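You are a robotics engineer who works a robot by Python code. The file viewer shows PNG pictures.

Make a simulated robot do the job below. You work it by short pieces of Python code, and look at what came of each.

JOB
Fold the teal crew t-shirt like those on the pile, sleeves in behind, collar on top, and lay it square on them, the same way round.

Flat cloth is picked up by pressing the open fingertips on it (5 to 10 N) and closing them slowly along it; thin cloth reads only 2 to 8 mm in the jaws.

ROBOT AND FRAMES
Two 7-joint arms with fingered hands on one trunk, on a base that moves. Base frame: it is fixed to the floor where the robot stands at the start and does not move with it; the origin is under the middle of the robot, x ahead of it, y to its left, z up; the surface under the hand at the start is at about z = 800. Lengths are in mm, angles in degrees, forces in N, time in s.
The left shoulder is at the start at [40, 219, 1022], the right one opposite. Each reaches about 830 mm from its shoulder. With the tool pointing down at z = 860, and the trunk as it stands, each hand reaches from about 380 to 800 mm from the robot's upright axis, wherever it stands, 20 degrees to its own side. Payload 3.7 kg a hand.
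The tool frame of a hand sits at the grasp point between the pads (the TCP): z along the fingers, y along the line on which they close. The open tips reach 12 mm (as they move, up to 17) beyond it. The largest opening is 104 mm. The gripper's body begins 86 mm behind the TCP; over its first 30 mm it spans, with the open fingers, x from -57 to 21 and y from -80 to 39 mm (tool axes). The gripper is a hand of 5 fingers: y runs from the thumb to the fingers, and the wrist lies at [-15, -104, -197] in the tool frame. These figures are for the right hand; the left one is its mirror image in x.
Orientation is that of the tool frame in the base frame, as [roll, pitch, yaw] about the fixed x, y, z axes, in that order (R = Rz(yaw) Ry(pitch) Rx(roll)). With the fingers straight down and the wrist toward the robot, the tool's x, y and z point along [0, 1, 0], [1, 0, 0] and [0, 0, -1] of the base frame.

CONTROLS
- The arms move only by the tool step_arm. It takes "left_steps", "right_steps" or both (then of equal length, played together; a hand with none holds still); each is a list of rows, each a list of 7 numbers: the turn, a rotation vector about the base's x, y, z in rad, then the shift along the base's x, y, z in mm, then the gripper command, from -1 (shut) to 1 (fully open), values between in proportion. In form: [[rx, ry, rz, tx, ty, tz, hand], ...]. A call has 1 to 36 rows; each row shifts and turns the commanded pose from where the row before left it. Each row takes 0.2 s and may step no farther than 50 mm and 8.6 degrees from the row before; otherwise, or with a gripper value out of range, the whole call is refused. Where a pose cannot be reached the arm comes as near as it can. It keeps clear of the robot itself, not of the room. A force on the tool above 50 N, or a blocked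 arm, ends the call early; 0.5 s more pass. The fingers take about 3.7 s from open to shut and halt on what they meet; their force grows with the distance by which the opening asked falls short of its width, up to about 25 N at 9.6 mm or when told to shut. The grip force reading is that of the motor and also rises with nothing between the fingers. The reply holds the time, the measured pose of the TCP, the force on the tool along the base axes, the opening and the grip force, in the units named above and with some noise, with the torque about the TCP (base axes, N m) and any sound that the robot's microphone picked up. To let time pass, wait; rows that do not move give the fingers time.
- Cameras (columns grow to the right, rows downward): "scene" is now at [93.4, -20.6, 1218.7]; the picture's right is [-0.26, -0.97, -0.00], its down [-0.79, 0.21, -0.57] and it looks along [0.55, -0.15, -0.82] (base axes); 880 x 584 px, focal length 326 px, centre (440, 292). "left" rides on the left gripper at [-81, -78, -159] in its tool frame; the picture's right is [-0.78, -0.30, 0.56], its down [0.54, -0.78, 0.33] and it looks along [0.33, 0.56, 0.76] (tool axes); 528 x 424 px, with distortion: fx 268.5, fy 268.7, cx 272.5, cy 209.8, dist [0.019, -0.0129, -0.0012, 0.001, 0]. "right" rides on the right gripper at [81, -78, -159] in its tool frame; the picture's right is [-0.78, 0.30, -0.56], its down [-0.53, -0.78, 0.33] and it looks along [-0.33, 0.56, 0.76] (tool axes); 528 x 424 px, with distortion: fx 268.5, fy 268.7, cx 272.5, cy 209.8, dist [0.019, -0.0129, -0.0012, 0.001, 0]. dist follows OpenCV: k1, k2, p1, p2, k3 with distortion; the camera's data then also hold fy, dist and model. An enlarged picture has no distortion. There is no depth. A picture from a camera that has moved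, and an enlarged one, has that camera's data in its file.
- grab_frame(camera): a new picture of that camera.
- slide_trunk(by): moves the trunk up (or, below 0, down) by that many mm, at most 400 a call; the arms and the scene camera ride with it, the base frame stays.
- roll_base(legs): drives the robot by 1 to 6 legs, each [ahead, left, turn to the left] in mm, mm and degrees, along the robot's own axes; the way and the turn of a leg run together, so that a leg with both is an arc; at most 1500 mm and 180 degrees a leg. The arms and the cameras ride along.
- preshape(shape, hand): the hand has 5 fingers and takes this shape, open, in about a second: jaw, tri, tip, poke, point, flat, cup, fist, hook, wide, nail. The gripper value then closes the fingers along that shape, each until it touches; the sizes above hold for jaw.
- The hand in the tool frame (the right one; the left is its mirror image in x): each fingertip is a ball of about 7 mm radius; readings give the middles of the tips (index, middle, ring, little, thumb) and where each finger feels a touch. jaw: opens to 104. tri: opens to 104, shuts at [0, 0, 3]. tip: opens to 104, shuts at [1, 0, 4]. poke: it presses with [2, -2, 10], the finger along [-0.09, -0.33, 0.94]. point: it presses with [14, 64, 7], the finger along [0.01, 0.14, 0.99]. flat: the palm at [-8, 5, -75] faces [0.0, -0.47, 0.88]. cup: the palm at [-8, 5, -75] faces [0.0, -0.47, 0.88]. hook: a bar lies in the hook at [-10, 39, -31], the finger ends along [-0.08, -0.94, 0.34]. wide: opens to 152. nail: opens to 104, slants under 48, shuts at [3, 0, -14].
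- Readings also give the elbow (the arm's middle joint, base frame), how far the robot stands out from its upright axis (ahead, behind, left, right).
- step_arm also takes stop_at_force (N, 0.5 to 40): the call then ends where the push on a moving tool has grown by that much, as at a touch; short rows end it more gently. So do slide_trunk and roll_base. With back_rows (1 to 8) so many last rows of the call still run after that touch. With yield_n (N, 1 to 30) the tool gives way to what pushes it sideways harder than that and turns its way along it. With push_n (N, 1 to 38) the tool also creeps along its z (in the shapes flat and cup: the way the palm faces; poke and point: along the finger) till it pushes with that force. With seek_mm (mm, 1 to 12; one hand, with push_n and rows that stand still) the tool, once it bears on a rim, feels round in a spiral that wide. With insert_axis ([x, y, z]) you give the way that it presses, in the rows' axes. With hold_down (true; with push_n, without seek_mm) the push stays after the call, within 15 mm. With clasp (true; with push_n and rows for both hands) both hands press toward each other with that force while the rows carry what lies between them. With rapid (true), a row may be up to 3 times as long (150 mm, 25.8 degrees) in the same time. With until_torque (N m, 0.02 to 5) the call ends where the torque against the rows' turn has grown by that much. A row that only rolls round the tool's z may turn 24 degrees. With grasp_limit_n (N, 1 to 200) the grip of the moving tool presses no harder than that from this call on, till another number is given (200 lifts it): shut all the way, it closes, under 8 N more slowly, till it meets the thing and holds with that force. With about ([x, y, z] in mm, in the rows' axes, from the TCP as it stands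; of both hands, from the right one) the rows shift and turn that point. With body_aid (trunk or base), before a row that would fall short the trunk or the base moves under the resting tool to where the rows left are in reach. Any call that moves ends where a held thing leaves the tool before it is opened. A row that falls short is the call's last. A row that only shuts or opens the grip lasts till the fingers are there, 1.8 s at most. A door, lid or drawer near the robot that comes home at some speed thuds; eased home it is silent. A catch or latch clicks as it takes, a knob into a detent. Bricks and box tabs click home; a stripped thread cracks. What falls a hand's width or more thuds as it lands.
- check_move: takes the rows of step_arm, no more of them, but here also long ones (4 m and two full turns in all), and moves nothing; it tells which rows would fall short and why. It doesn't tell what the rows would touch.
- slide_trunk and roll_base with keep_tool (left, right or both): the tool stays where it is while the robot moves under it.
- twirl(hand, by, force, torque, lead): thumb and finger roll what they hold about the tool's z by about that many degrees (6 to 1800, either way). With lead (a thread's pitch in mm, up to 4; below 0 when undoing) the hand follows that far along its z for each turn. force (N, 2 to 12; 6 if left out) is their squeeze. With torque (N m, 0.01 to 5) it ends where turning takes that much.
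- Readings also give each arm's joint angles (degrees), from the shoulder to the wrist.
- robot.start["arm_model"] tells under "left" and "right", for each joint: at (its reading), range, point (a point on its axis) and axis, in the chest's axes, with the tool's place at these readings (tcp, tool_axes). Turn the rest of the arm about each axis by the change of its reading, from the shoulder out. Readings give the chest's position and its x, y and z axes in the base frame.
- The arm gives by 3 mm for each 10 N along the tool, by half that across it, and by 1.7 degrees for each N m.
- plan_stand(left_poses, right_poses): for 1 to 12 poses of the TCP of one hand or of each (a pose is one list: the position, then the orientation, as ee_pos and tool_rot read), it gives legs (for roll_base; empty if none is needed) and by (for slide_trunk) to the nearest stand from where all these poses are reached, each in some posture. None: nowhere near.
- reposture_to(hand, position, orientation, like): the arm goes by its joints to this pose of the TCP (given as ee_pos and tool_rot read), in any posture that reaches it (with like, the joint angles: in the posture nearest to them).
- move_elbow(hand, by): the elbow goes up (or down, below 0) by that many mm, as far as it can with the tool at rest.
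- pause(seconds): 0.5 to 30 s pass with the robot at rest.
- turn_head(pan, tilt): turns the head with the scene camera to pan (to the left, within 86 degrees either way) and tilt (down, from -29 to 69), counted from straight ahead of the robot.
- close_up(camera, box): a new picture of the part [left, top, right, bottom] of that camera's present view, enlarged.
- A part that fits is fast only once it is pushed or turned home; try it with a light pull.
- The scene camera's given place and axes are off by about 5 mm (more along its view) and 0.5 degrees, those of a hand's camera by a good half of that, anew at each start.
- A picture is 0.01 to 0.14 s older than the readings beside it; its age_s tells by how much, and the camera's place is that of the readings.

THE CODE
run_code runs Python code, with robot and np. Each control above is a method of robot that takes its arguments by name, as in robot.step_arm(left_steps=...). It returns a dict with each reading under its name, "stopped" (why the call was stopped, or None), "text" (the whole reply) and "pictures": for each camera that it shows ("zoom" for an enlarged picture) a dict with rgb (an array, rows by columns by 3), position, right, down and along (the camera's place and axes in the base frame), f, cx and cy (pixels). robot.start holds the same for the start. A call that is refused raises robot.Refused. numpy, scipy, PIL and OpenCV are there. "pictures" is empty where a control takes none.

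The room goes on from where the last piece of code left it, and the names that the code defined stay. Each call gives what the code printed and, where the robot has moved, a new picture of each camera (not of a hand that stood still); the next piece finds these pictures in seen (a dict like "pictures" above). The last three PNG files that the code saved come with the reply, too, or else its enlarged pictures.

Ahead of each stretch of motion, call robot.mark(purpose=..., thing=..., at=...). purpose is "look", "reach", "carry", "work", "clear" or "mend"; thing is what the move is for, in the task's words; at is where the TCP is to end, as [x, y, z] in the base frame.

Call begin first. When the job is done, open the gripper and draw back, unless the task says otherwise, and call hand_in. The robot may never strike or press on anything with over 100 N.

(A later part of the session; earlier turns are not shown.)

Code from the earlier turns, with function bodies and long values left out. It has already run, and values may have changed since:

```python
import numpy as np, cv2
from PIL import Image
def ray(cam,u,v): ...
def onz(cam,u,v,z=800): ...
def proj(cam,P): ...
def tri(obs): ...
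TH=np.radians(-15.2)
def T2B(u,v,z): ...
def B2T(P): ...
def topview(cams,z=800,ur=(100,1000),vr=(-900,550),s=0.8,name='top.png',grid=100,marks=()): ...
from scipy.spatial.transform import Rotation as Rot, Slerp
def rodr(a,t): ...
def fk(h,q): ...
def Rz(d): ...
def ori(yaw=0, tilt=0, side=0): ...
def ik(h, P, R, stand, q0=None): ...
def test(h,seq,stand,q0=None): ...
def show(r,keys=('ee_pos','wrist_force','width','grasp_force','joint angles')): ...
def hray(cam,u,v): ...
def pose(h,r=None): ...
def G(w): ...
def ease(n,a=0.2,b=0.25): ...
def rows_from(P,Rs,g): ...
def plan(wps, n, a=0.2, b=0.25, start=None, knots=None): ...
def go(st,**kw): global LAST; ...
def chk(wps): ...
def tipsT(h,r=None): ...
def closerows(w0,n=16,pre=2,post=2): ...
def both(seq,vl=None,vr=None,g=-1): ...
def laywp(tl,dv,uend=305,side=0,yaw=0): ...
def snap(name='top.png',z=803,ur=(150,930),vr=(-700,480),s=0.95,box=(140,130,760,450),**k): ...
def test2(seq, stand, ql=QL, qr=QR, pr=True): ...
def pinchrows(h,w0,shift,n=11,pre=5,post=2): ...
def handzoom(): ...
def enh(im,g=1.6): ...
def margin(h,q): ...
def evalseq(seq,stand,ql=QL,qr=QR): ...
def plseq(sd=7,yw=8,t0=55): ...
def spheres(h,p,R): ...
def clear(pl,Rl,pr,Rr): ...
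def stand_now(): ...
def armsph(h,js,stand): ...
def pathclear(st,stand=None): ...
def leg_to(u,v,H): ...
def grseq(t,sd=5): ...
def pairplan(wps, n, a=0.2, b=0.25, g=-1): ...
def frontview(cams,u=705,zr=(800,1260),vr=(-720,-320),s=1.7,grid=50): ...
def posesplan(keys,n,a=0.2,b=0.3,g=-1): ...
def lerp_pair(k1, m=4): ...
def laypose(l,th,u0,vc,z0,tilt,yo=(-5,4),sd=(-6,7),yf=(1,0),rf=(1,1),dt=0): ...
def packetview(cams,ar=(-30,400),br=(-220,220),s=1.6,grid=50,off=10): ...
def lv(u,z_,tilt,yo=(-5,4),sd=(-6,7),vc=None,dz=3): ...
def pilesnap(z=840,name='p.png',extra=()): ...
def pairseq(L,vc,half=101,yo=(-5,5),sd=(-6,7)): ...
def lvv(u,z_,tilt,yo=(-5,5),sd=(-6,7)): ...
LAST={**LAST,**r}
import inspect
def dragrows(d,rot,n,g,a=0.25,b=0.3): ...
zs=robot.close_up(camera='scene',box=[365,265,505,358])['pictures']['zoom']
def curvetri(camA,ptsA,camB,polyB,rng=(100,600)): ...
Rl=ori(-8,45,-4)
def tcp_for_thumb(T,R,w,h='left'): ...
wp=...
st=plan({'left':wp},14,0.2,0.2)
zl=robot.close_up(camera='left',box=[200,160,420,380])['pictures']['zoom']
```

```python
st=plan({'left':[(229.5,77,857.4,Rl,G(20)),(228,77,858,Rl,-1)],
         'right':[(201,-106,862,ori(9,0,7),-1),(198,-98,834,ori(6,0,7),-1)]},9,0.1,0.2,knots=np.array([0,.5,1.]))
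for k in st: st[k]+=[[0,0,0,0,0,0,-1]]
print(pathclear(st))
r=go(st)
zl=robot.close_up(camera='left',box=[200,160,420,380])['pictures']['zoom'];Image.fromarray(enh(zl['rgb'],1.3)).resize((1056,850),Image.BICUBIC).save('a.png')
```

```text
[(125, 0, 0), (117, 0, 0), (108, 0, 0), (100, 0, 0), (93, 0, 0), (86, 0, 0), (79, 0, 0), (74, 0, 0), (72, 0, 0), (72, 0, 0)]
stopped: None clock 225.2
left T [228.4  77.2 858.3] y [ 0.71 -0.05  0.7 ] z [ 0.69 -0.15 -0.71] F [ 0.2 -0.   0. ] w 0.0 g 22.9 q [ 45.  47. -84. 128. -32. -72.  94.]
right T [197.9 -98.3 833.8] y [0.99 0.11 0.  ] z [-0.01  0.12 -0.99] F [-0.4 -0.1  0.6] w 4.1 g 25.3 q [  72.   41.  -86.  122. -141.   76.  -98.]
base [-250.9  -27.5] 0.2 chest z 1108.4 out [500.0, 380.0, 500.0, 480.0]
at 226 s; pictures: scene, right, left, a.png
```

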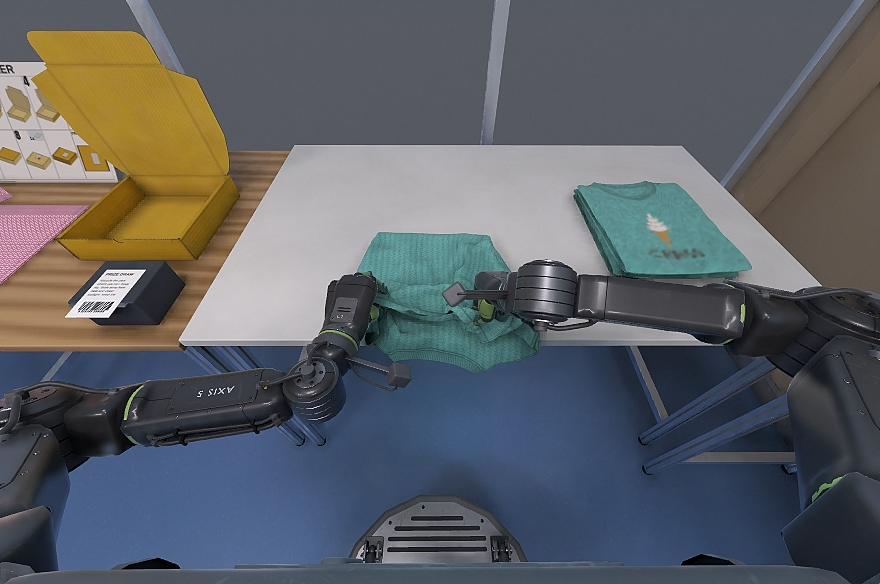

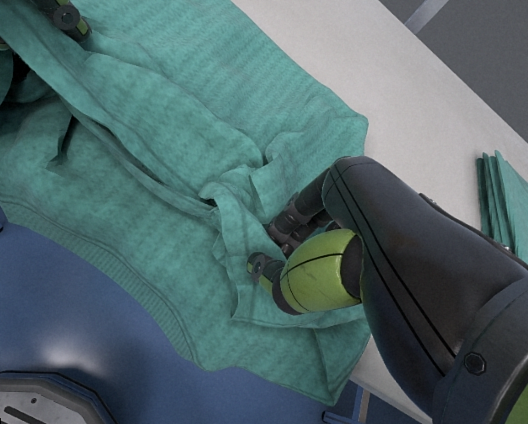

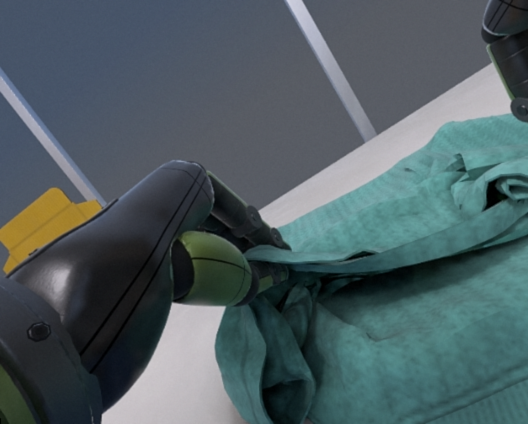

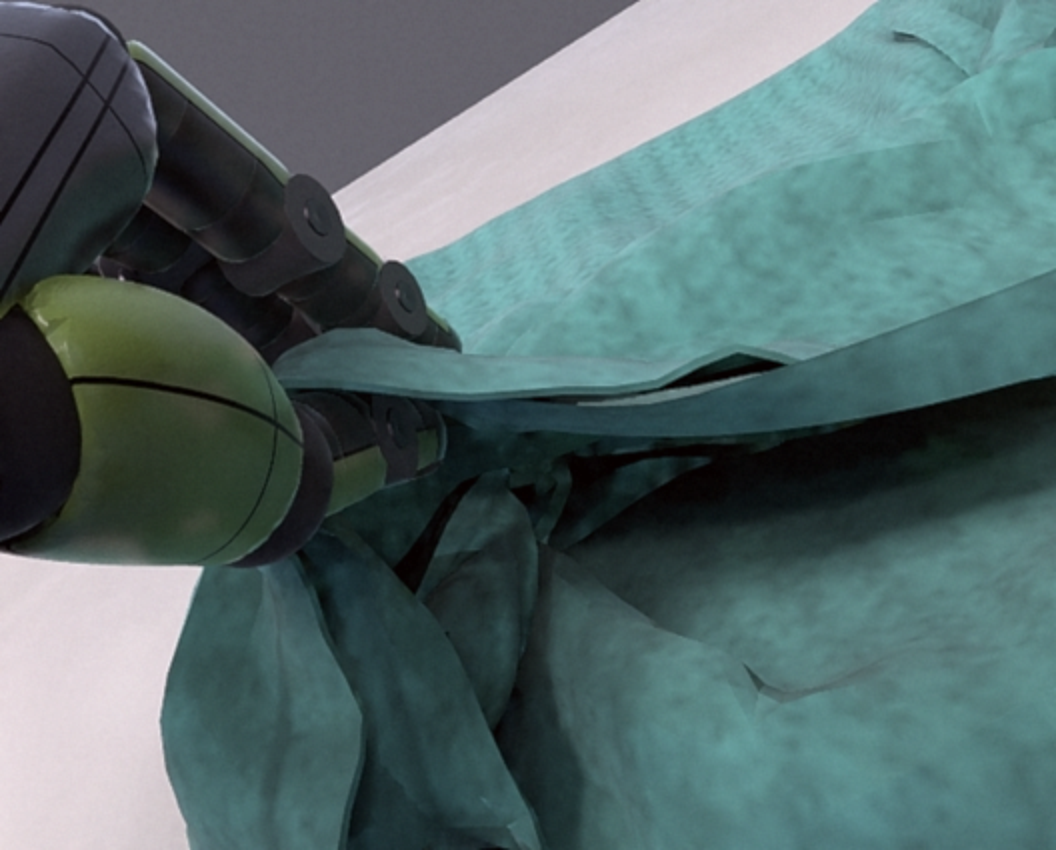

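```python
st=plan({'right':[(198,-98,836,ori(6,0,7),G(26)),(197,-100,850,ori(6,0,7),G(38)),(195,-140,900,ori(4,0,4),G(46)),(195,-215,935,ori(0,0,0),G(50))],
         'left':[(228.4,77,858.3,Rl,-1),(228.4,77,858.3,Rl,-1),(250,80,890,ori(-6,45,-4),-1),(300,88,958,ori(-3,45,-3),-1)]},16,0.0,0.25,knots=np.array([0,0.28,0.42,0.66,1.0]))
print(pathclear(st));print(robot.check_move(**st)['text'].split('fingertips')[0])
r=go(st)
z=robot.close_up(camera='scene',box=[300,190,600,390])['pictures']['zoom'];Image.fromarray(enh(z['rgb'],1.3)).save('z.png')
```

```text
[(72, 0, 0), (72, 0, 0), (72, 0, 0), (73, 0, 0), (77, 0, 0), (84, 0, 0), (88, 0, 0), (94, 0, 0), (99, 0, 0), (101, 0, 0), (103, 0, 0), (106, 0, 0), (109, 0, 0), (112, 0, 0), (115, 0, 0), (116, 0, 0)]
every row is in reach
left 
stopped: None clock 229.3
left T [300.3  86.7 958. ] y [ 0.71 -0.    0.71] z [ 0.71 -0.08 -0.7 ] F [ 0.3 -0.  -0.4] w 0.0 g 25.2 q [ 61.  43. -75. 125. -10. -75.  83.]
right T [ 195.3 -215.1  935.2] y [1.   0.01 0.  ] z [ 0.  0. -1.] F [-0.2  0.3 -0.1] w 48.3 g 0.1 q [  84.   57.  -78.  129. -123.   85. -109.]
base [-250.9  -27.5] 0.2 chest z 1108.4 out [570.0, 380.0, 490.0, 540.0]
at 230 s; pictures: scene, right, left, z.png
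```

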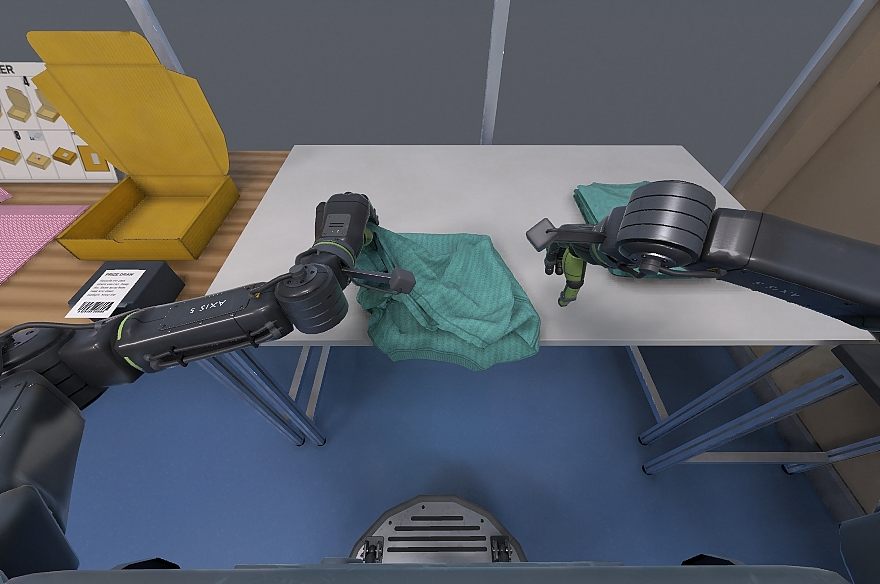

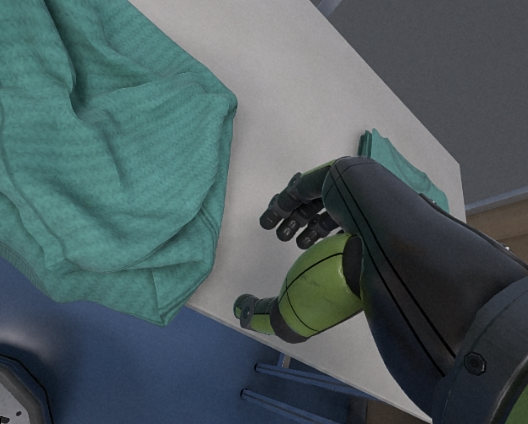

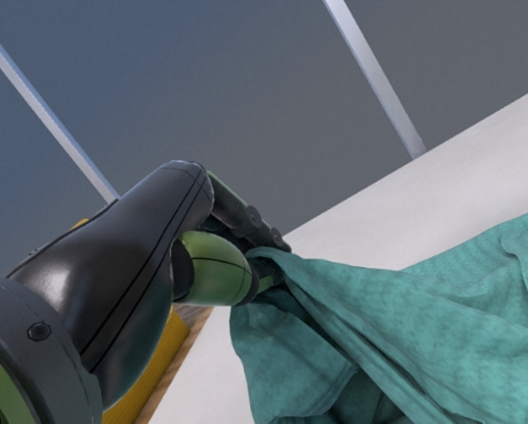

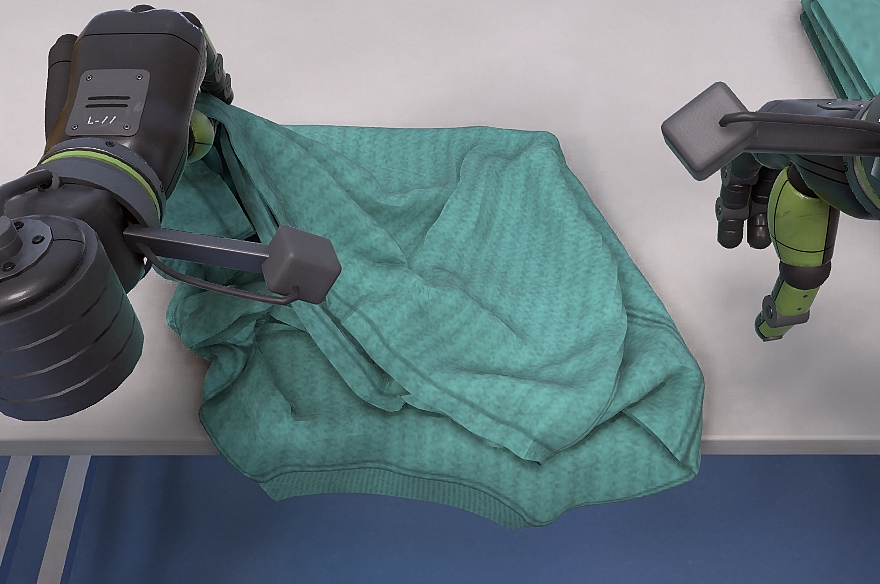

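```python
zs=robot.close_up(camera='scene',box=[365,240,525,360])['pictures']['zoom']
Rc=robot.grab_frame(camera='right')['pictures']['right']
Lc=robot.grab_frame(camera='left')['pictures']['left']
zr=robot.close_up(camera='right',box=[0,130,230,330])['pictures']['zoom']
Image.fromarray(enh(zs['rgb'],1.3)).save('b.png');Image.fromarray(enh(zr['rgb'],1.3)).save('a.png')
topview([zs],z=815,ur=(100,400),vr=(-200,150),s=2.4,grid=20)
print(zs['rgb'].shape,zr['rgb'].shape)
```

```text
(584, 880, 3) (425, 528, 3)
at 230 s; pictures: b.png, a.png, top.png
```

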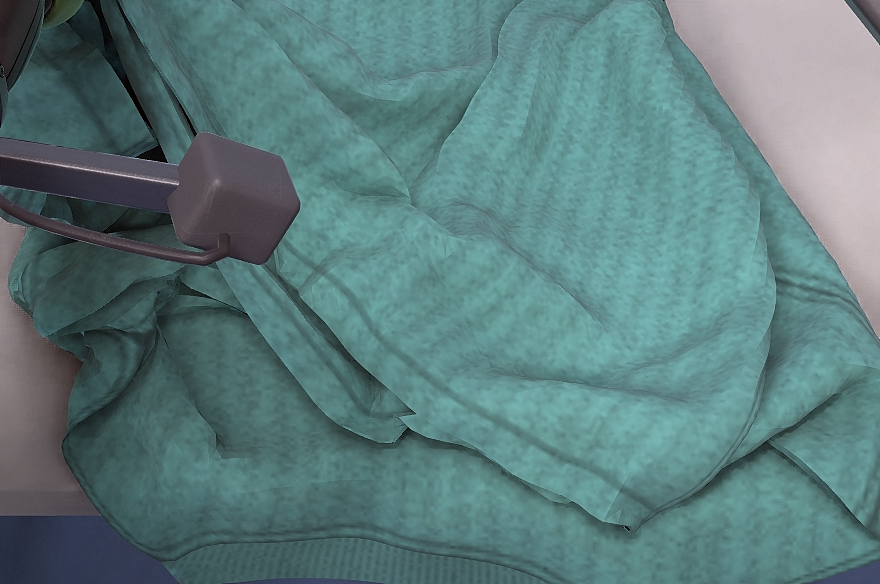

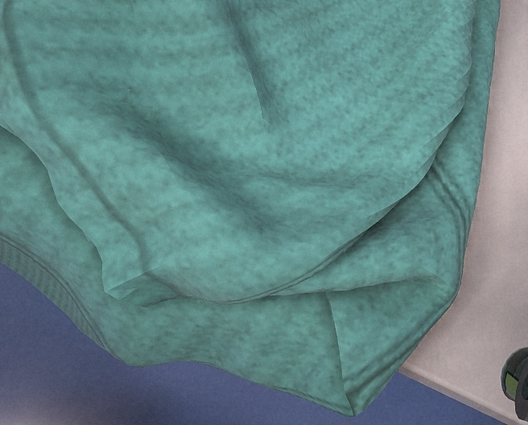

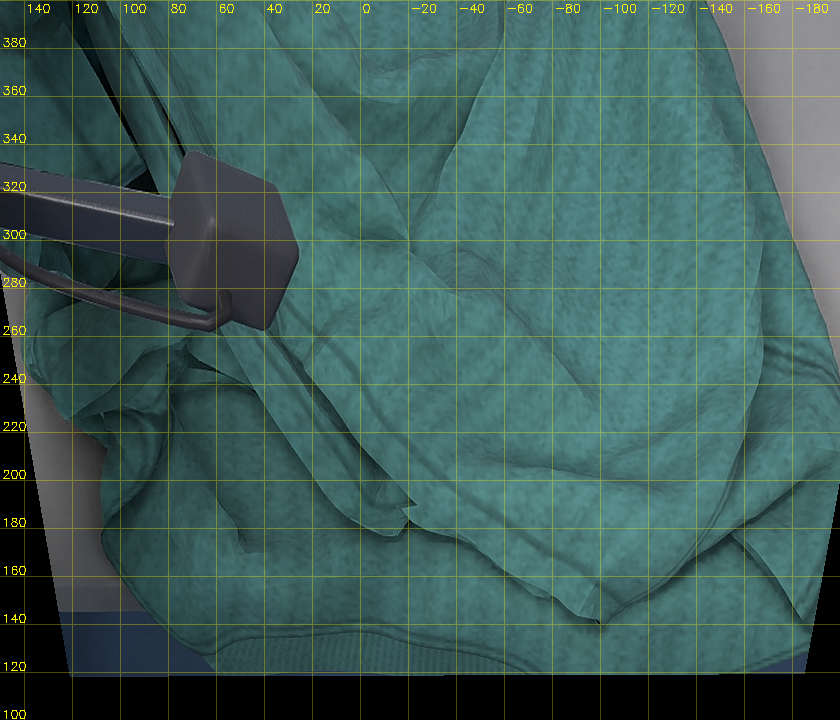

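```python
st=plan({'left':[(362,100,1022,ori(0,45,-2),-1)]},6,0.3,0.4)
r=go(st)
zs=robot.close_up(camera='scene',box=[345,200,555,360])['pictures']['zoom'];Image.fromarray(enh(zs['rgb'],1.3)).save('z.png')
Rc=robot.grab_frame(camera='right')['pictures']['right'];Image.fromarray(enh(Rc['rgb'],1.3)).resize((1056,848),Image.BICUBIC).save('a.png')
```

```text
stopped: None clock 231.6
left T [ 361.9  100.3 1021.9] y [0.71 0.02 0.71] z [ 0.71 -0.03 -0.71] F [ 0.5 -0.3 -0.5] w 0.0 g 25.0 q [ 70.  40. -70. 114.   1. -73.  76.]
right T [ 195.4 -214.9  935.1] y [1.   0.01 0.  ] z [ 0. -0. -1.] F [-0.3  0.   0. ] w 48.3 g 0.1 q [  84.   57.  -78.  129. -123.   85. -109.]
base [-250.9  -27.5] 0.2 chest z 1107.8 out [630.0, 380.0, 480.0, 540.0]
at 232 s; pictures: scene, left, z.png, a.png
```

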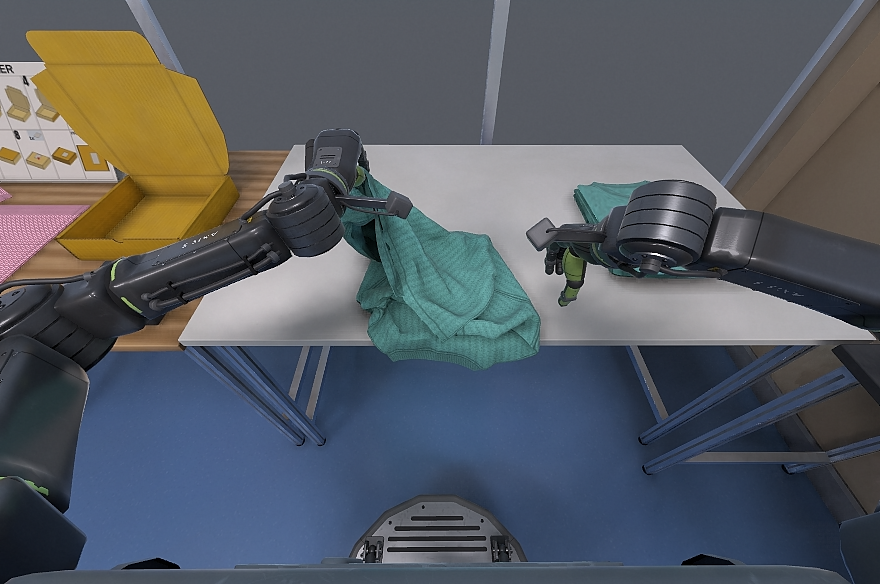

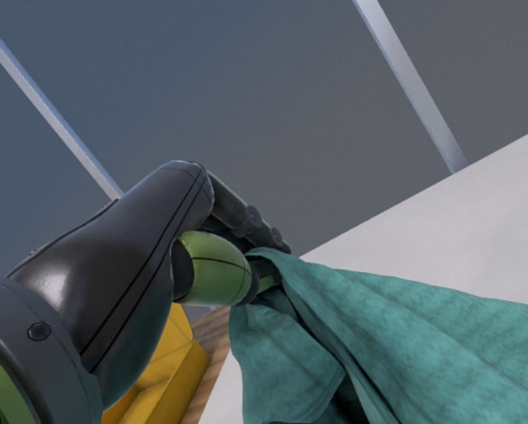

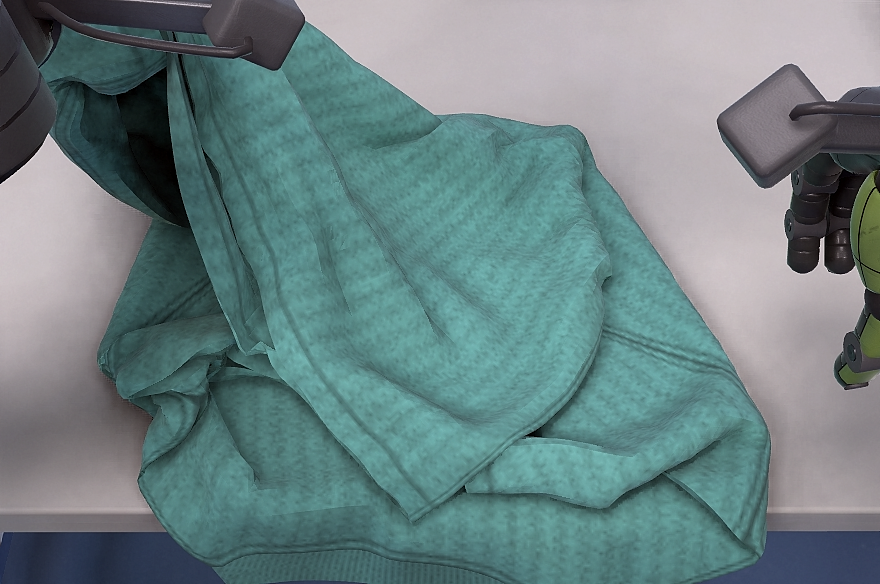

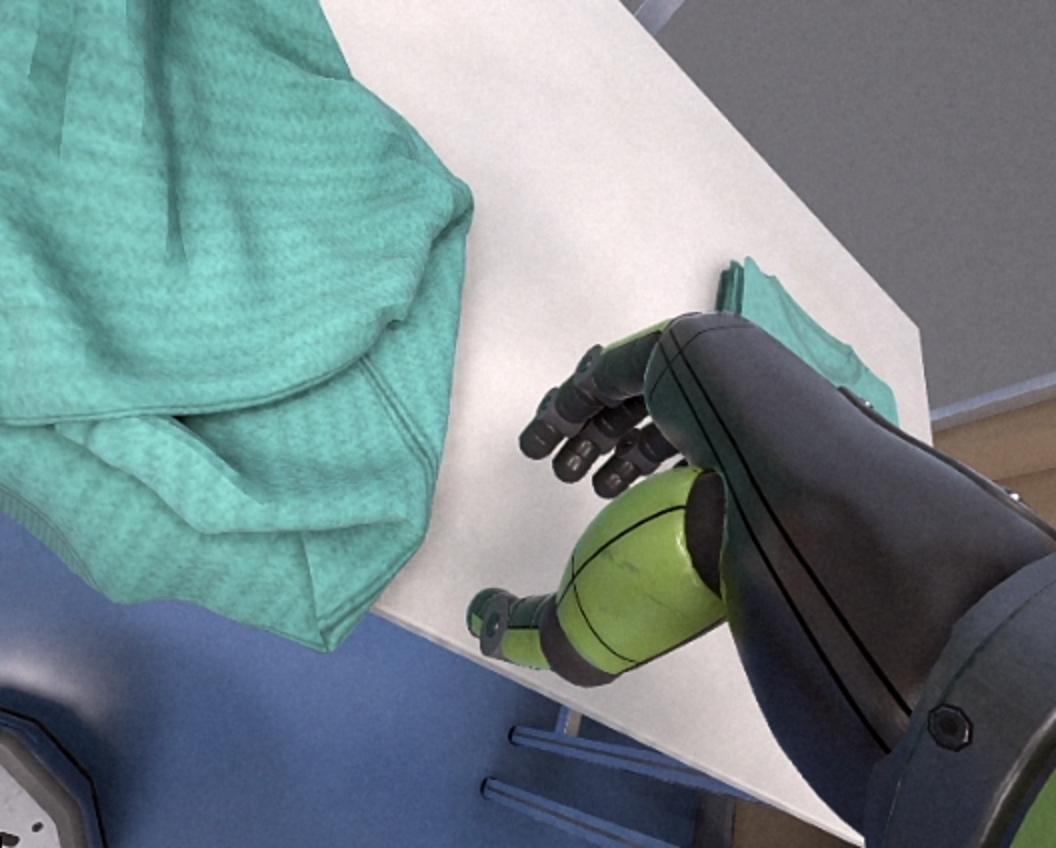

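```python
def repo_sim(h,Pt,R,like,n=20):
    o='left' if h=='right' else 'right';sd=stand_now()
    q1,e,ea,_=ik(h,T2B(*Pt),R,sd,like);q0=np.array(LAST[h+'_joint angles'])
    Rc=Rz(np.degrees(TH)+sd[2]);pc=T2B(sd[0],sd[1],sd[3])
    po,Ro=pose(o);jo=fk(o,LAST[o+'_joint angles'])[2];a,ra=spheres(o,po,Ro);b,rb=armsph(o,jo,sd);A=np.vstack([a,b]);RA=np.r_[ra,rb]
    print('q1',q1.round(0),round(e),round(ea))
    for t in np.linspace(0,1,n+1)[::2]:
        p,r_,js=fk(h,q0+(q1-q0)*t);P=pc+Rc@p;Rr=Rc@r_
        a,ra=spheres(h,P,Rr);b,rb=armsph(h,js,sd);B=np.vstack([a,b]);RB=np.r_[ra,rb]
        D=np.linalg.norm(A[:,None]-B[None],axis=2)-RA[:,None]-RB[None]
        print(round(t,1),B2T(P).round(0),'clear',round(D.min()),'lowest',round((a[:,2]-ra).min()))
    return q1
qlike=[55,35,-88,125,-35,-75,92]
q1=repo_sim('right',(140,-60,905),ori(10,45,4),qlike)
print([B2T(onz(zs,x,y,zz)).round(0) for x,y,zz in ((245,355,830),(245,355,850),(290,385,820),(290,385,840),(415,522,810))])
```

```text
q1 [ 48.  32. -92. 141. -35. -96.  83.] 3 0
0.0 [ 191. -217.  938.] clear 120 lowest 913
0.1 [ 151. -112.  925.] clear 107 lowest 900
0.2 [102. -29. 947.] clear 105 lowest 906
0.3 [ 66.  25. 994.] clear 68 lowest 927
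0.4 [  55.   49. 1047.] clear 36 lowest 956
0.5 [  71.   50. 1084.] clear 16 lowest 963
0.6 [ 103.   37. 1093.] clear 6 lowest 921
0.7 [ 136.   17. 1072.] clear 3 lowest 897
0.8 [ 158.   -6. 1026.] clear 15 lowest 902
0.9 [160. -30. 965.] clear 45 lowest 912
1.0 [142. -58. 903.] clear 113 lowest 878
[array([242.,  59., 830.]), array([226.,  56., 850.]), array([230.,  36., 820.]), array([215.,  33., 840.]), array([154., -29., 810.])]
at 232 s; pictures: none, as the robot has not moved
```

```python
for Pt,R in (((160,-150,895),ori(0,45,4)),((170,-170,900),ori(0,35,4))):
    q1=repo_sim('right',Pt,R,qlike)
for yw in (10,0,-10,-20):
  for t in (35,45):
    for Pt in ((190,20,860),(240,20,860)):
        q,e,ea,js=ik('right',T2B(*Pt),ori(yw,t,0),stand_now(),qlike)
        print(yw,t,Pt,round(e),round(ea),q.round(0),round(clear(*pose('left'),T2B(*Pt),ori(yw,t,0))[0]))
```

```text
q1 [ 47.  46. -91. 141. -36. -95.  92.] 11 1
0.0 [ 191. -217.  938.] clear 120 lowest 913
0.1 [ 155. -121.  924.] clear 112 lowest 899
0.2 [113. -45. 945.] clear 115 lowest 904
0.3 [ 85.   3. 988.] clear 77 lowest 922
0.4 [  82.   23. 1036.] clear 40 lowest 948
0.5 [ 102.   18. 1068.] clear 26 lowest 959
0.6 [ 134.   -4. 1073.] clear 10 lowest 909
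0.7 [ 166.  -34. 1050.] clear 18 lowest 885
0.8 [ 185.  -69. 1005.] clear 41 lowest 890
0.9 [ 186. -106.  947.] clear 100 lowest 898
1.0 [ 167. -146.  888.] clear 173 lowest 863
q1 [ 58.  51. -89. 141. -13. -90.  93.] 23 1
0.0 [ 191. -217.  938.] clear 120 lowest 913
0.1 [ 152. -124.  930.] clear 115 lowest 905
0.2 [111. -50. 957.] clear 114 lowest 915
0.3 [  88.   -4. 1006.] clear 72 lowest 938
0.4 [  92.   12. 1055.] clear 37 lowest 969
0.5 [ 119.    5. 1087.] clear 19 lowest 978
0.6 [ 158.  -17. 1088.] clear -2 lowest 932
0.7 [ 192.  -48. 1060.] clear 9 lowest 915
0.8 [ 212.  -84. 1010.] clear 43 lowest 924
0.9 [ 211. -122.  949.] clear 109 lowest 924
1.0 [ 189. -164.  889.] clear 163 lowest 864
10 35 (190, 20, 860) 0 0 [ 52.  17. -88. 121. -18. -94.  80.] 90
10 35 (240, 20, 860) 0 0 [ 56.  18. -86. 114. -14. -86.  81.] 74
10 45 (190, 20, 860) 0 0 [ 49.  18. -92. 120. -34. -91.  83.] 99
10 45 (240, 20, 860) 0 0 [ 52.  18. -89. 113. -29. -84.  86.] 94
0 35 (190, 20, 860) 0 0 [  49.   10.  -86.  117.  -23. -104.   80.] 88
0 35 (240, 20, 860) 0 0 [ 53.  11. -83. 110. -18. -96.  81.] 63
0 45 (190, 20, 860) 0 0 [  46.   11.  -90.  115.  -37. -102.   82.] 95
0 45 (240, 20, 860) 0 0 [ 50.  11. -87. 108. -32. -95.  84.] 93
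-10 35 (190, 20, 860) 0 0 [  45.    3.  -83.  111.  -29. -112.   78.] 80
-10 35 (240, 20, 860) 0 0 [  51.    4.  -81.  104.  -22. -105.   82.] 56
-10 45 (190, 20, 860) 0 0 [  45.    4.  -89.  108.  -40. -111.   81.] 90
-10 45 (240, 20, 860) 0 0 [  48.    5.  -86.  102.  -34. -104.   84.] 88
-20 35 (190, 20, 860) 0 0 [  34.   -5.  -73.  104.  -45. -112.   69.] 71
-20 35 (240, 20, 860) 0 0 [  48.   -2.  -78.   96.  -28. -112.   81.] 42
-20 45 (190, 20, 860) 0 0 [  36.   -4.  -80.  101.  -52. -112.   75.] 85
-20 45 (240, 20, 860) 0 0 [  48.   -2.  -84.   94.  -37. -112.   84.] 77
at 232 s; pictures: none, as the robot has not moved
```

```python
for Pt,R in (((215,-260,900),ori(25,40,4)),((200,-220,890),ori(35,45,4))):
    q1=repo_sim('right',Pt,R,qlike)
zs=robot.close_up(camera='scene',box=[395,280,505,355])['pictures']['zoom'];Image.fromarray(enh(zs['rgb'],1.3)).save('z.png')
```

```text
q1 [ 57.  84. -84. 128. -31. -22. 111.] 0 0
0.0 [ 191. -217.  938.] clear 120 lowest 913
0.1 [ 169. -174.  922.] clear 129 lowest 897
0.2 [ 153. -139.  923.] clear 158 lowest 890
0.3 [ 148. -117.  934.] clear 157 lowest 883
0.4 [ 154. -110.  948.] clear 142 lowest 887
0.5 [ 167. -118.  955.] clear 140 lowest 900
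0.6 [ 183. -136.  954.] clear 148 lowest 914
0.7 [ 195. -160.  945.] clear 147 lowest 890
0.8 [ 204. -189.  932.] clear 165 lowest 894
0.9 [ 210. -222.  916.] clear 207 lowest 891
1.0 [ 215. -260.  900.] clear 267 lowest 875
q1 [ 52.  80. -84. 126. -65. -19. 138.] 0 0
0.0 [ 191. -217.  938.] clear 120 lowest 913
0.1 [ 180. -177.  922.] clear 128 lowest 897
0.2 [ 174. -146.  920.] clear 161 lowest 888
0.3 [ 174. -129.  924.] clear 169 lowest 874
0.4 [ 181. -125.  928.] clear 163 lowest 869
0.5 [ 189. -132.  926.] clear 169 lowest 872
0.6 [ 195. -146.  918.] clear 175 lowest 880
0.7 [ 197. -163.  907.] clear 170 lowest 869
0.8 [ 196. -179.  897.] clear 177 lowest 869
0.9 [ 196. -197.  891.] clear 199 lowest 866
1.0 [ 200. -220.  890.] clear 237 lowest 865
at 232 s; pictures: z.png
```

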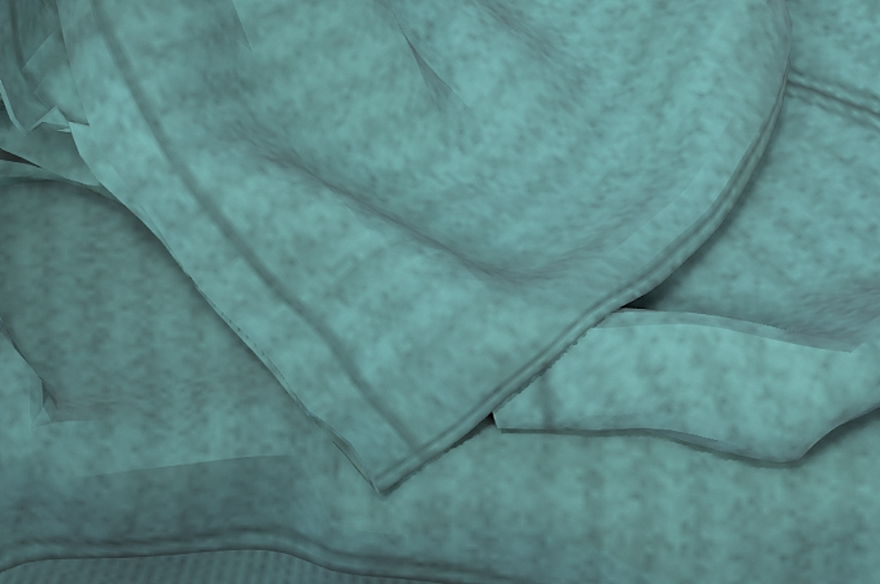

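```python
for Pt,R in (((170,-150,890),ori(24,48,0)),((150,-130,885),ori(28,50,0))):
    q1=repo_sim('right',Pt,R,[45,55,-85,130,-45,-55,100])
```

```text
q1 [ 45.  66. -86. 139. -41. -52.  99.] 0 0
0.0 [ 191. -217.  938.] clear 120 lowest 913
0.1 [ 160. -150.  919.] clear 119 lowest 894
0.2 [130. -94. 923.] clear 131 lowest 887
0.3 [111. -55. 943.] clear 127 lowest 886
0.4 [106. -34. 968.] clear 102 lowest 898
0.5 [116. -31. 986.] clear 82 lowest 917
0.6 [133. -41. 991.] clear 75 lowest 895
0.7 [151. -61. 981.] clear 84 lowest 865
0.8 [164. -86. 958.] clear 88 lowest 865
0.9 [ 171. -116.  926.] clear 121 lowest 887
1.0 [ 170. -150.  890.] clear 179 lowest 865
q1 [ 43.  65. -88. 140. -49. -51. 101.] 0 0
0.0 [ 191. -217.  938.] clear 120 lowest 913
0.1 [ 161. -150.  916.] clear 118 lowest 891
0.2 [131. -94. 917.] clear 129 lowest 882
0.3 [110. -55. 934.] clear 135 lowest 878
0.4 [102. -33. 956.] clear 113 lowest 887
0.5 [108. -28. 972.] clear 96 lowest 903
0.6 [121. -35. 976.] clear 89 lowest 884
0.7 [135. -51. 966.] clear 98 lowest 853
0.8 [146. -73. 945.] clear 98 lowest 852
0.9 [151. -99. 917.] clear 121 lowest 874
1.0 [ 150. -130.  885.] clear 171 lowest 860
at 232 s; pictures: none, as the robot has not moved
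```

```python
Rt_=ori(25,50,0);Pt=(158,-125,888)
q1=ik('right',T2B(*Pt),Rt_,stand_now(),[44,62,-87,138,-45,-54,100])[0];print(q1.round())
robot.mark(purpose='mend',thing='teal crew t-shirt (right hem corner)',at=[float(x) for x in T2B(190,-28,835)])
r=robot.reposture_to(hand='right',position=[float(x) for x in T2B(*Pt)],orientation=[float(x) for x in Rot.from_matrix(Rt_).as_euler('xyz',degrees=True)],like=[float(x) for x in q1])
LAST={**LAST,**r};show(LAST)
Rc=robot.grab_frame(camera='right')['pictures']['right']
zr=robot.close_up(camera='right',box=[0,130,330,395])['pictures']['zoom'];Image.fromarray(enh(zr['rgb'],1.3)).resize((1056,850),Image.BICUBIC).save('a.png')
```

```text
[ 44.  61. -88. 140. -45. -56.  97.]
stopped: None clock 237.0
left T [ 361.6  100.3 1021.6] y [0.7  0.02 0.71] z [ 0.71 -0.03 -0.7 ] F [ 0.3  0.2 -0.4] w 0.0 g 25.2 q [ 70.  40. -70. 114.   1. -73.  77.]
right T [ 157.6 -125.1  888.1] y [0.59 0.27 0.76] z [ 0.69  0.33 -0.65] F [-0.  -0.6 -0.1] w 48.3 g 0.2 q [ 39.  62. -83. 140. -45. -54.  95.]
base [-250.9  -27.5] 0.2 chest z 1108.5 out [630.0, 380.0, 480.0, 560.0]
at 237 s; pictures: scene, right, a.png
```

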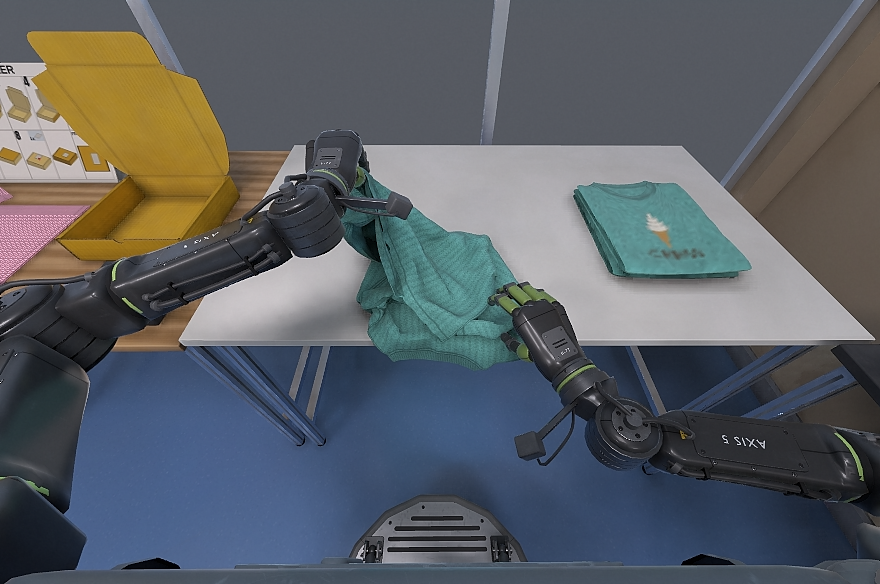

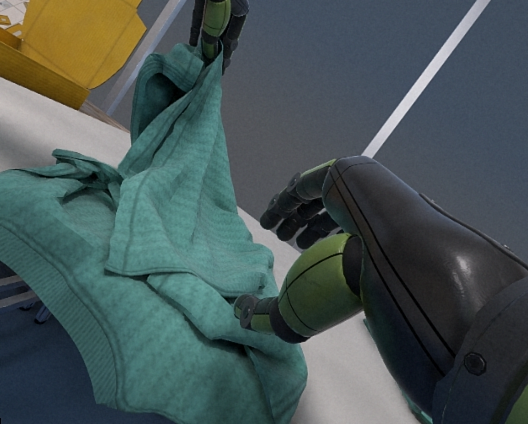

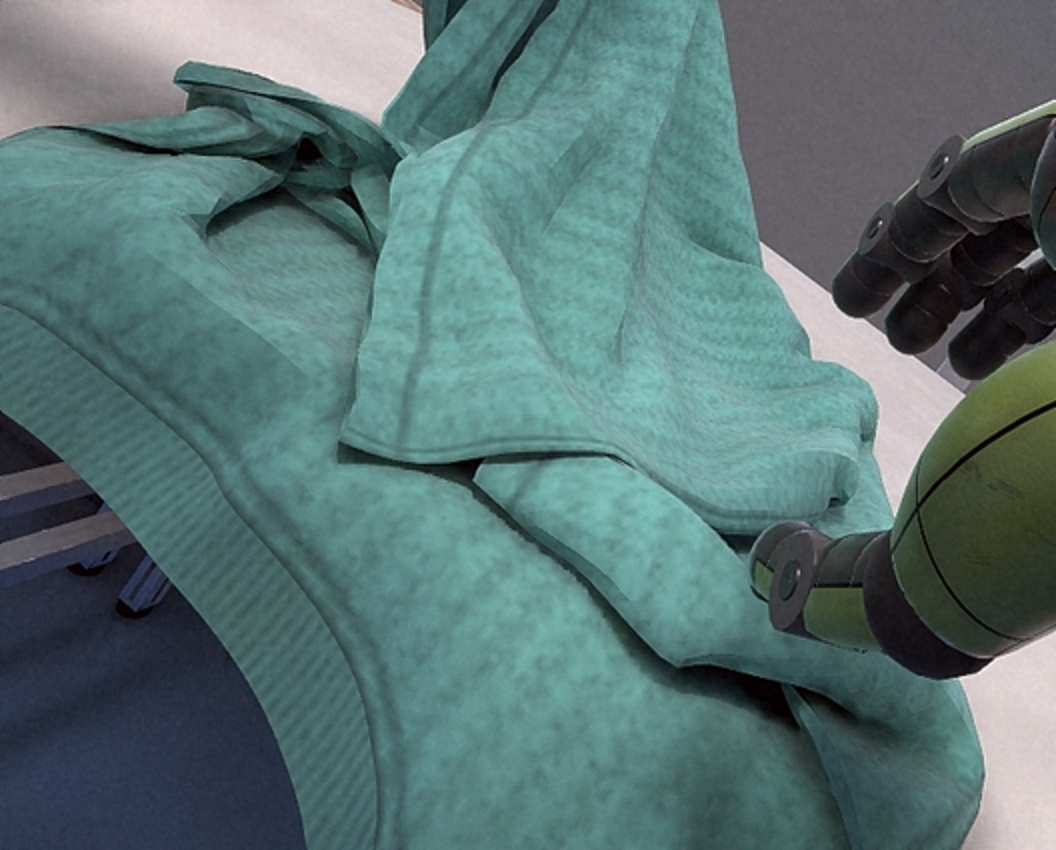

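```python
for a,b in (((342,440),(380,490)),((475,485),(499,430)),((685,665),(795,460)),((408,155),(72,127))):
    P,e=tri([(zr,a[0]/2,a[1]/2),(zs,*b)]);print(B2T(P).round(1),e)
curvetri(zr,np.array([(355,400),(360,350),(372,290),(385,230),(395,175)])/2,zs,[(380,490),(310,415),(250,345),(190,275),(150,228),(100,182),(72,127)],rng=(120,450))
print('seam');curvetri(zr,np.array([(380,455),(420,464),(480,456),(560,452)])/2,zs,[(385,493),(440,455),(495,413),(540,372),(600,318),(640,295)],rng=(120,450))
print('collar seam');curvetri(zr,np.array([(60,335),(120,385),(190,445),(225,490)])/2,zs,[(0,560),(60,540),(150,535),(260,530),(330,545),(400,565),(480,575)],rng=(120,450))
Image.fromarray(enh(robot.close_up(camera='right',box=[70,215,190,312])['pictures']['zoom']['rgb'],1.5)).resize((1056,850),Image.BICUBIC).save('a.png')
```

```text
[157.2 -28.2 806.5] [array([-1.6, -0. ]), array([ 2.2, -2.2])]
[171.6 -56.3 809.8] [array([-2.4, -0.2]), array([ 4.2, -3.1])]
[ 161.3 -124.7  813.8] [array([-4.7, -1.5]), array([ 9.9, -3. ])]
[229.2  44.5 849.6] [array([-0.7, -0.1]), array([ 1.6, -1.3])]
[177.5 200. ] [249.  22. 761.] 0.1 [192. 278.]
[180. 175.] [215.  12. 795.] 0.2 [218. 308.]
[186. 145.] [218.  22. 812.] 0.1 [177. 259.]
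[192.5 115. ] [242.  44. 820.] 0.2 [ 89. 161.]
[197.5  87.5] [226.  42. 843.] 0.2 [ 85. 153.]
seam
[190.  227.5] [162. -37. 807.] 0.4 [420. 470.]
[210. 232.] [167. -44. 808.] 0.3 [451. 446.]
[240. 228.] [171. -54. 818.] 0.3 [497. 412.]
[280. 226.] [180. -68. 827.] 0.1 [558. 356.]
collar seam
[ 30.  167.5] [158.  48. 781.] 0.2 [ 59. 540.]
[ 60.  192.5] [160.  29. 779.] 0.2 [140. 535.]
[ 95.  222.5] [163.   7. 777.] 0.4 [236. 531.]
[112.5 245. ] [163.  -8. 773.] 0.3 [296. 538.]
at 237 s; pictures: a.png
```

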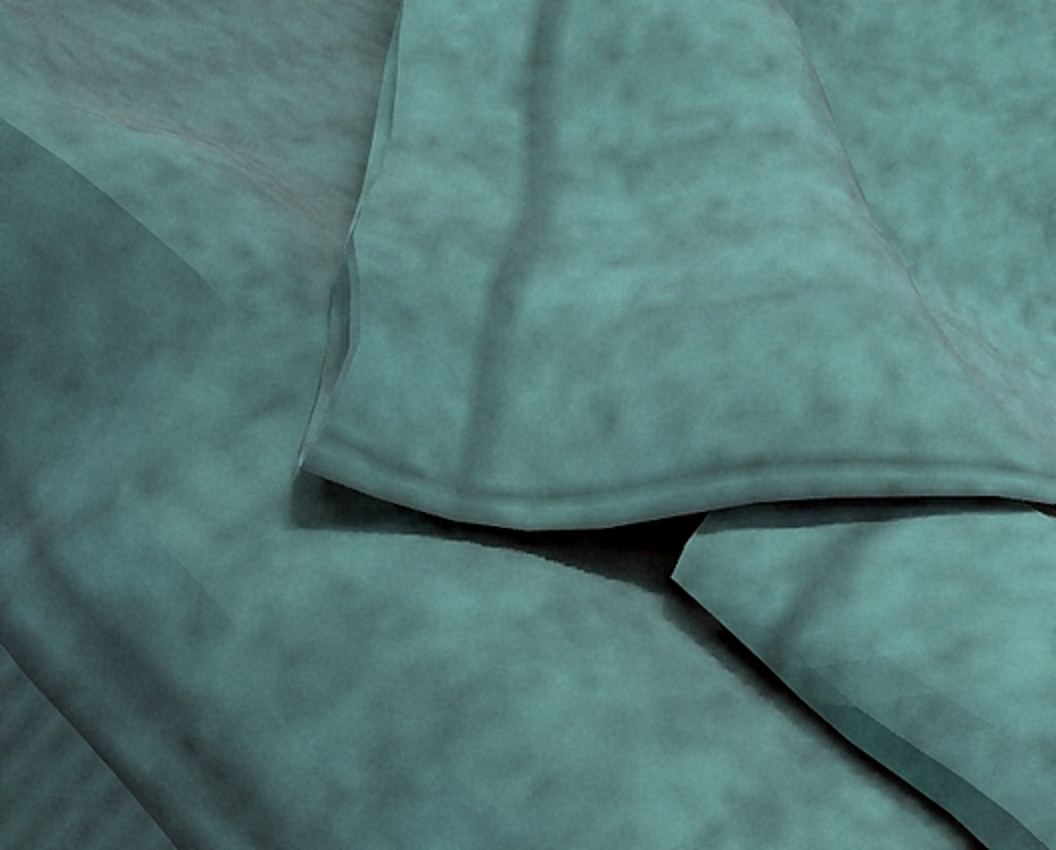

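```python
Rr=ori(5,45,2)
P1=tcp_for_thumb((165,32,826),Rr,48)
st=plan({'right':[(160,-50,872,ori(14,47,1),G(48)),(*P1,Rr,G(48))]},8,0.25,0.35)
print(pathclear(st));print(robot.check_move(**st)['text'].split('fingertips')[0])
r=go(st)
zr=robot.close_up(camera='right',box=[130,150,390,360])['pictures']['zoom'];Image.fromarray(enh(zr['rgb'],1.3)).resize((1056,850),Image.BICUBIC).save('a.png')
```

```text
[(159, 0, 7), (146, 0, 7), (134, 0, 7), (122, 0, 6), (114, 0, 6), (107, 3, 6), (101, 3, 6), (99, 3, 6)]
every row is in reach
right 
stopped: None clock 239.4
left T [ 361.6  101.6 1021.4] y [0.7  0.02 0.71] z [ 0.71 -0.03 -0.7 ] F [ 0.2 -0.  -0.6] w 0.0 g 25.2 q [ 70.  40. -70. 114.   1. -73.  77.]
right T [186.8  33.2 850.4] y [0.71 0.04 0.71] z [ 0.7   0.08 -0.71] F [ 0.4 -0.5  0.1] w 48.3 g 0.2 q [ 35.  12. -83. 116. -44. -90.  77.]
base [-250.9  -27.5] 0.2 chest z 1109.1 out [630.0, 380.0, 480.0, 330.0]
at 239 s; pictures: scene, right, a.png
```

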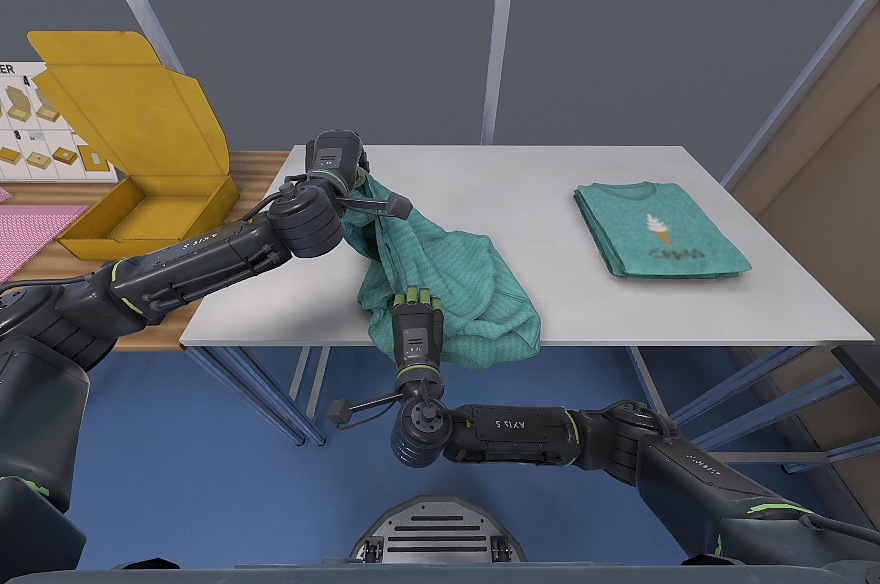

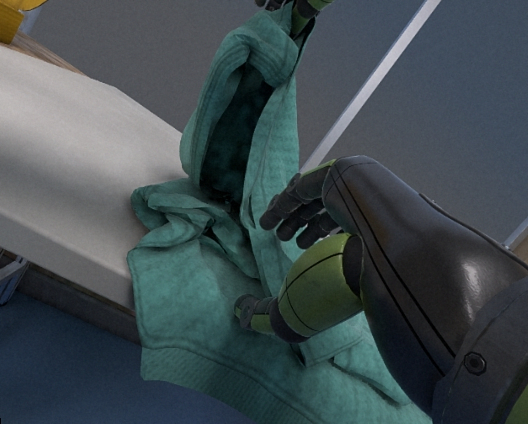

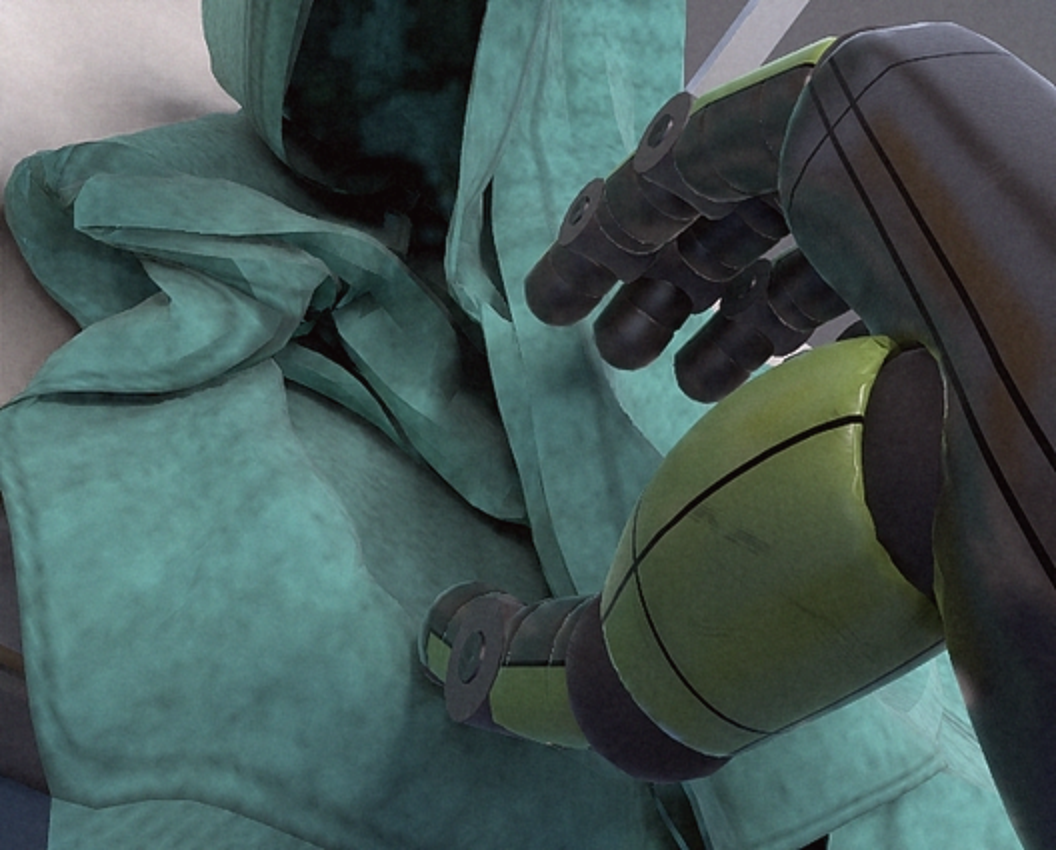

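```python
poly=[(380,490),(310,415),(250,345),(190,275),(150,228),(100,182),(72,127)]
print('low');curvetri(zr,np.array([(485,340),(495,395),(510,460),(527,520),(540,565),(555,597),(655,790)])/2,zs,poly,rng=(120,450))
print('top');curvetri(zr,np.array([(512,330),(527,420),(545,500),(560,550),(575,590)])/2,zs,poly,rng=(120,450))
print('cuff',[B2T(onz(zr,x/2,y/2,805)).round(0) for x,y in ((520,522),(480,510),(440,475),(400,440),(285,375))])
print(B2T(onz(zr,683/2,848/2,806.5)), tipsT('right'))
```

```text
low
[242.5 170. ] [230.  45. 846.] 0.3 [ 74. 131.]
[247.5 197.5] [220.  39. 841.] 0.1 [ 99. 179.]
[255. 230.] [215.  29. 832.] 0.5 [139. 218.]
[263.5 260. ] [209.  21. 825.] 0.3 [174. 256.]
[270.  282.5] [204.  15. 821.] 0.6 [199. 286.]
[277.5 298.5] [199.  11. 819.] 0.4 [218. 307.]
[327.5 395. ] [171. -14. 810.] 0.5 [323. 429.]
top
[256. 165.] [223.  43. 853.] 0.1 [ 76. 135.]
[263.5 210. ] [212.  33. 842.] 0.6 [122. 202.]
[272.5 250. ] [206.  22. 832.] 0.2 [169. 250.]
[280. 275.] [200.  15. 827.] 0.7 [197. 282.]
[287.5 295. ] [195.  10. 824.] 0.3 [219. 308.]
cuff [array([253.,   5., 805.]), array([248.,  17., 805.]), array([254.,  29., 805.]), array([260.,  40., 805.]), array([259.,  72., 805.])]
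[164.34322905 -21.20088894 806.5       ] [array([210.67361437,  40.20647634, 869.62707343]), array([211.9951045 ,  23.95690818, 869.4683331 ]), array([211.40662488,   6.74340012, 872.39388125]), array([205.96717096,  -9.47904645, 881.65155742]), array([166.40695288,  31.78372215, 825.32933203])]
at 239 s; pictures: none, as the robot has not moved
```

```python
Rr=ori(5,54,2)
wp=[(*tcp_for_thumb(T,Rr,w),Rr,G(w)) for T,w in (((203,47,819),48),((217,26,816),48),((214,8,826),48),((205,-18,838),46),((195,-44,841),44))]
st=plan({'right':wp},15,0.2,0.2)
print(pathclear(st));print(robot.check_move(**st)['text'].split('fingertips')[0])
r=go(st)
zr=robot.close_up(camera='right',box=[130,170,390,380])['pictures']['zoom'];Image.fromarray(enh(zr['rgb'],1.3)).resize((1056,850),Image.BICUBIC).save('a.png')
z=robot.close_up(camera='scene',box=[360,230,540,350])['pictures']['zoom'];Image.fromarray(enh(z['rgb'],1.3)).save('z.png')
```

```text
[(99, 3, 6), (98, 3, 6), (97, 3, 6), (99, 3, 6), (102, 3, 6), (106, 3, 6), (115, 3, 6), (117, 0, 6), (112, 0, 6), (109, 0, 6), (109, 0, 6), (112, 0, 6), (116, 0, 6), (119, 0, 6), (120, 0, 6)]
every row is in reach
right 
stopped: None clock 242.8
left T [ 361.7  101.2 1021. ] y [0.7  0.02 0.71] z [ 0.71 -0.03 -0.7 ] F [ 0.3 -0.  -0.2] w 0.0 g 25.1 q [ 70.  40. -70. 114.   1. -73.  77.]
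right T [210.2 -44.1 866.2] y [0.59 0.03 0.81] z [ 0.8   0.09 -0.59] F [ 0.3 -0.3  0.1] w 44.2 g 0.0 q [ 37.  28. -83. 122. -50. -83.  85.]
base [-250.9  -27.5] 0.2 chest z 1108.9 out [630.0, 380.0, 480.0, 410.0]
at 243 s; pictures: scene, right, a.png, z.png
```

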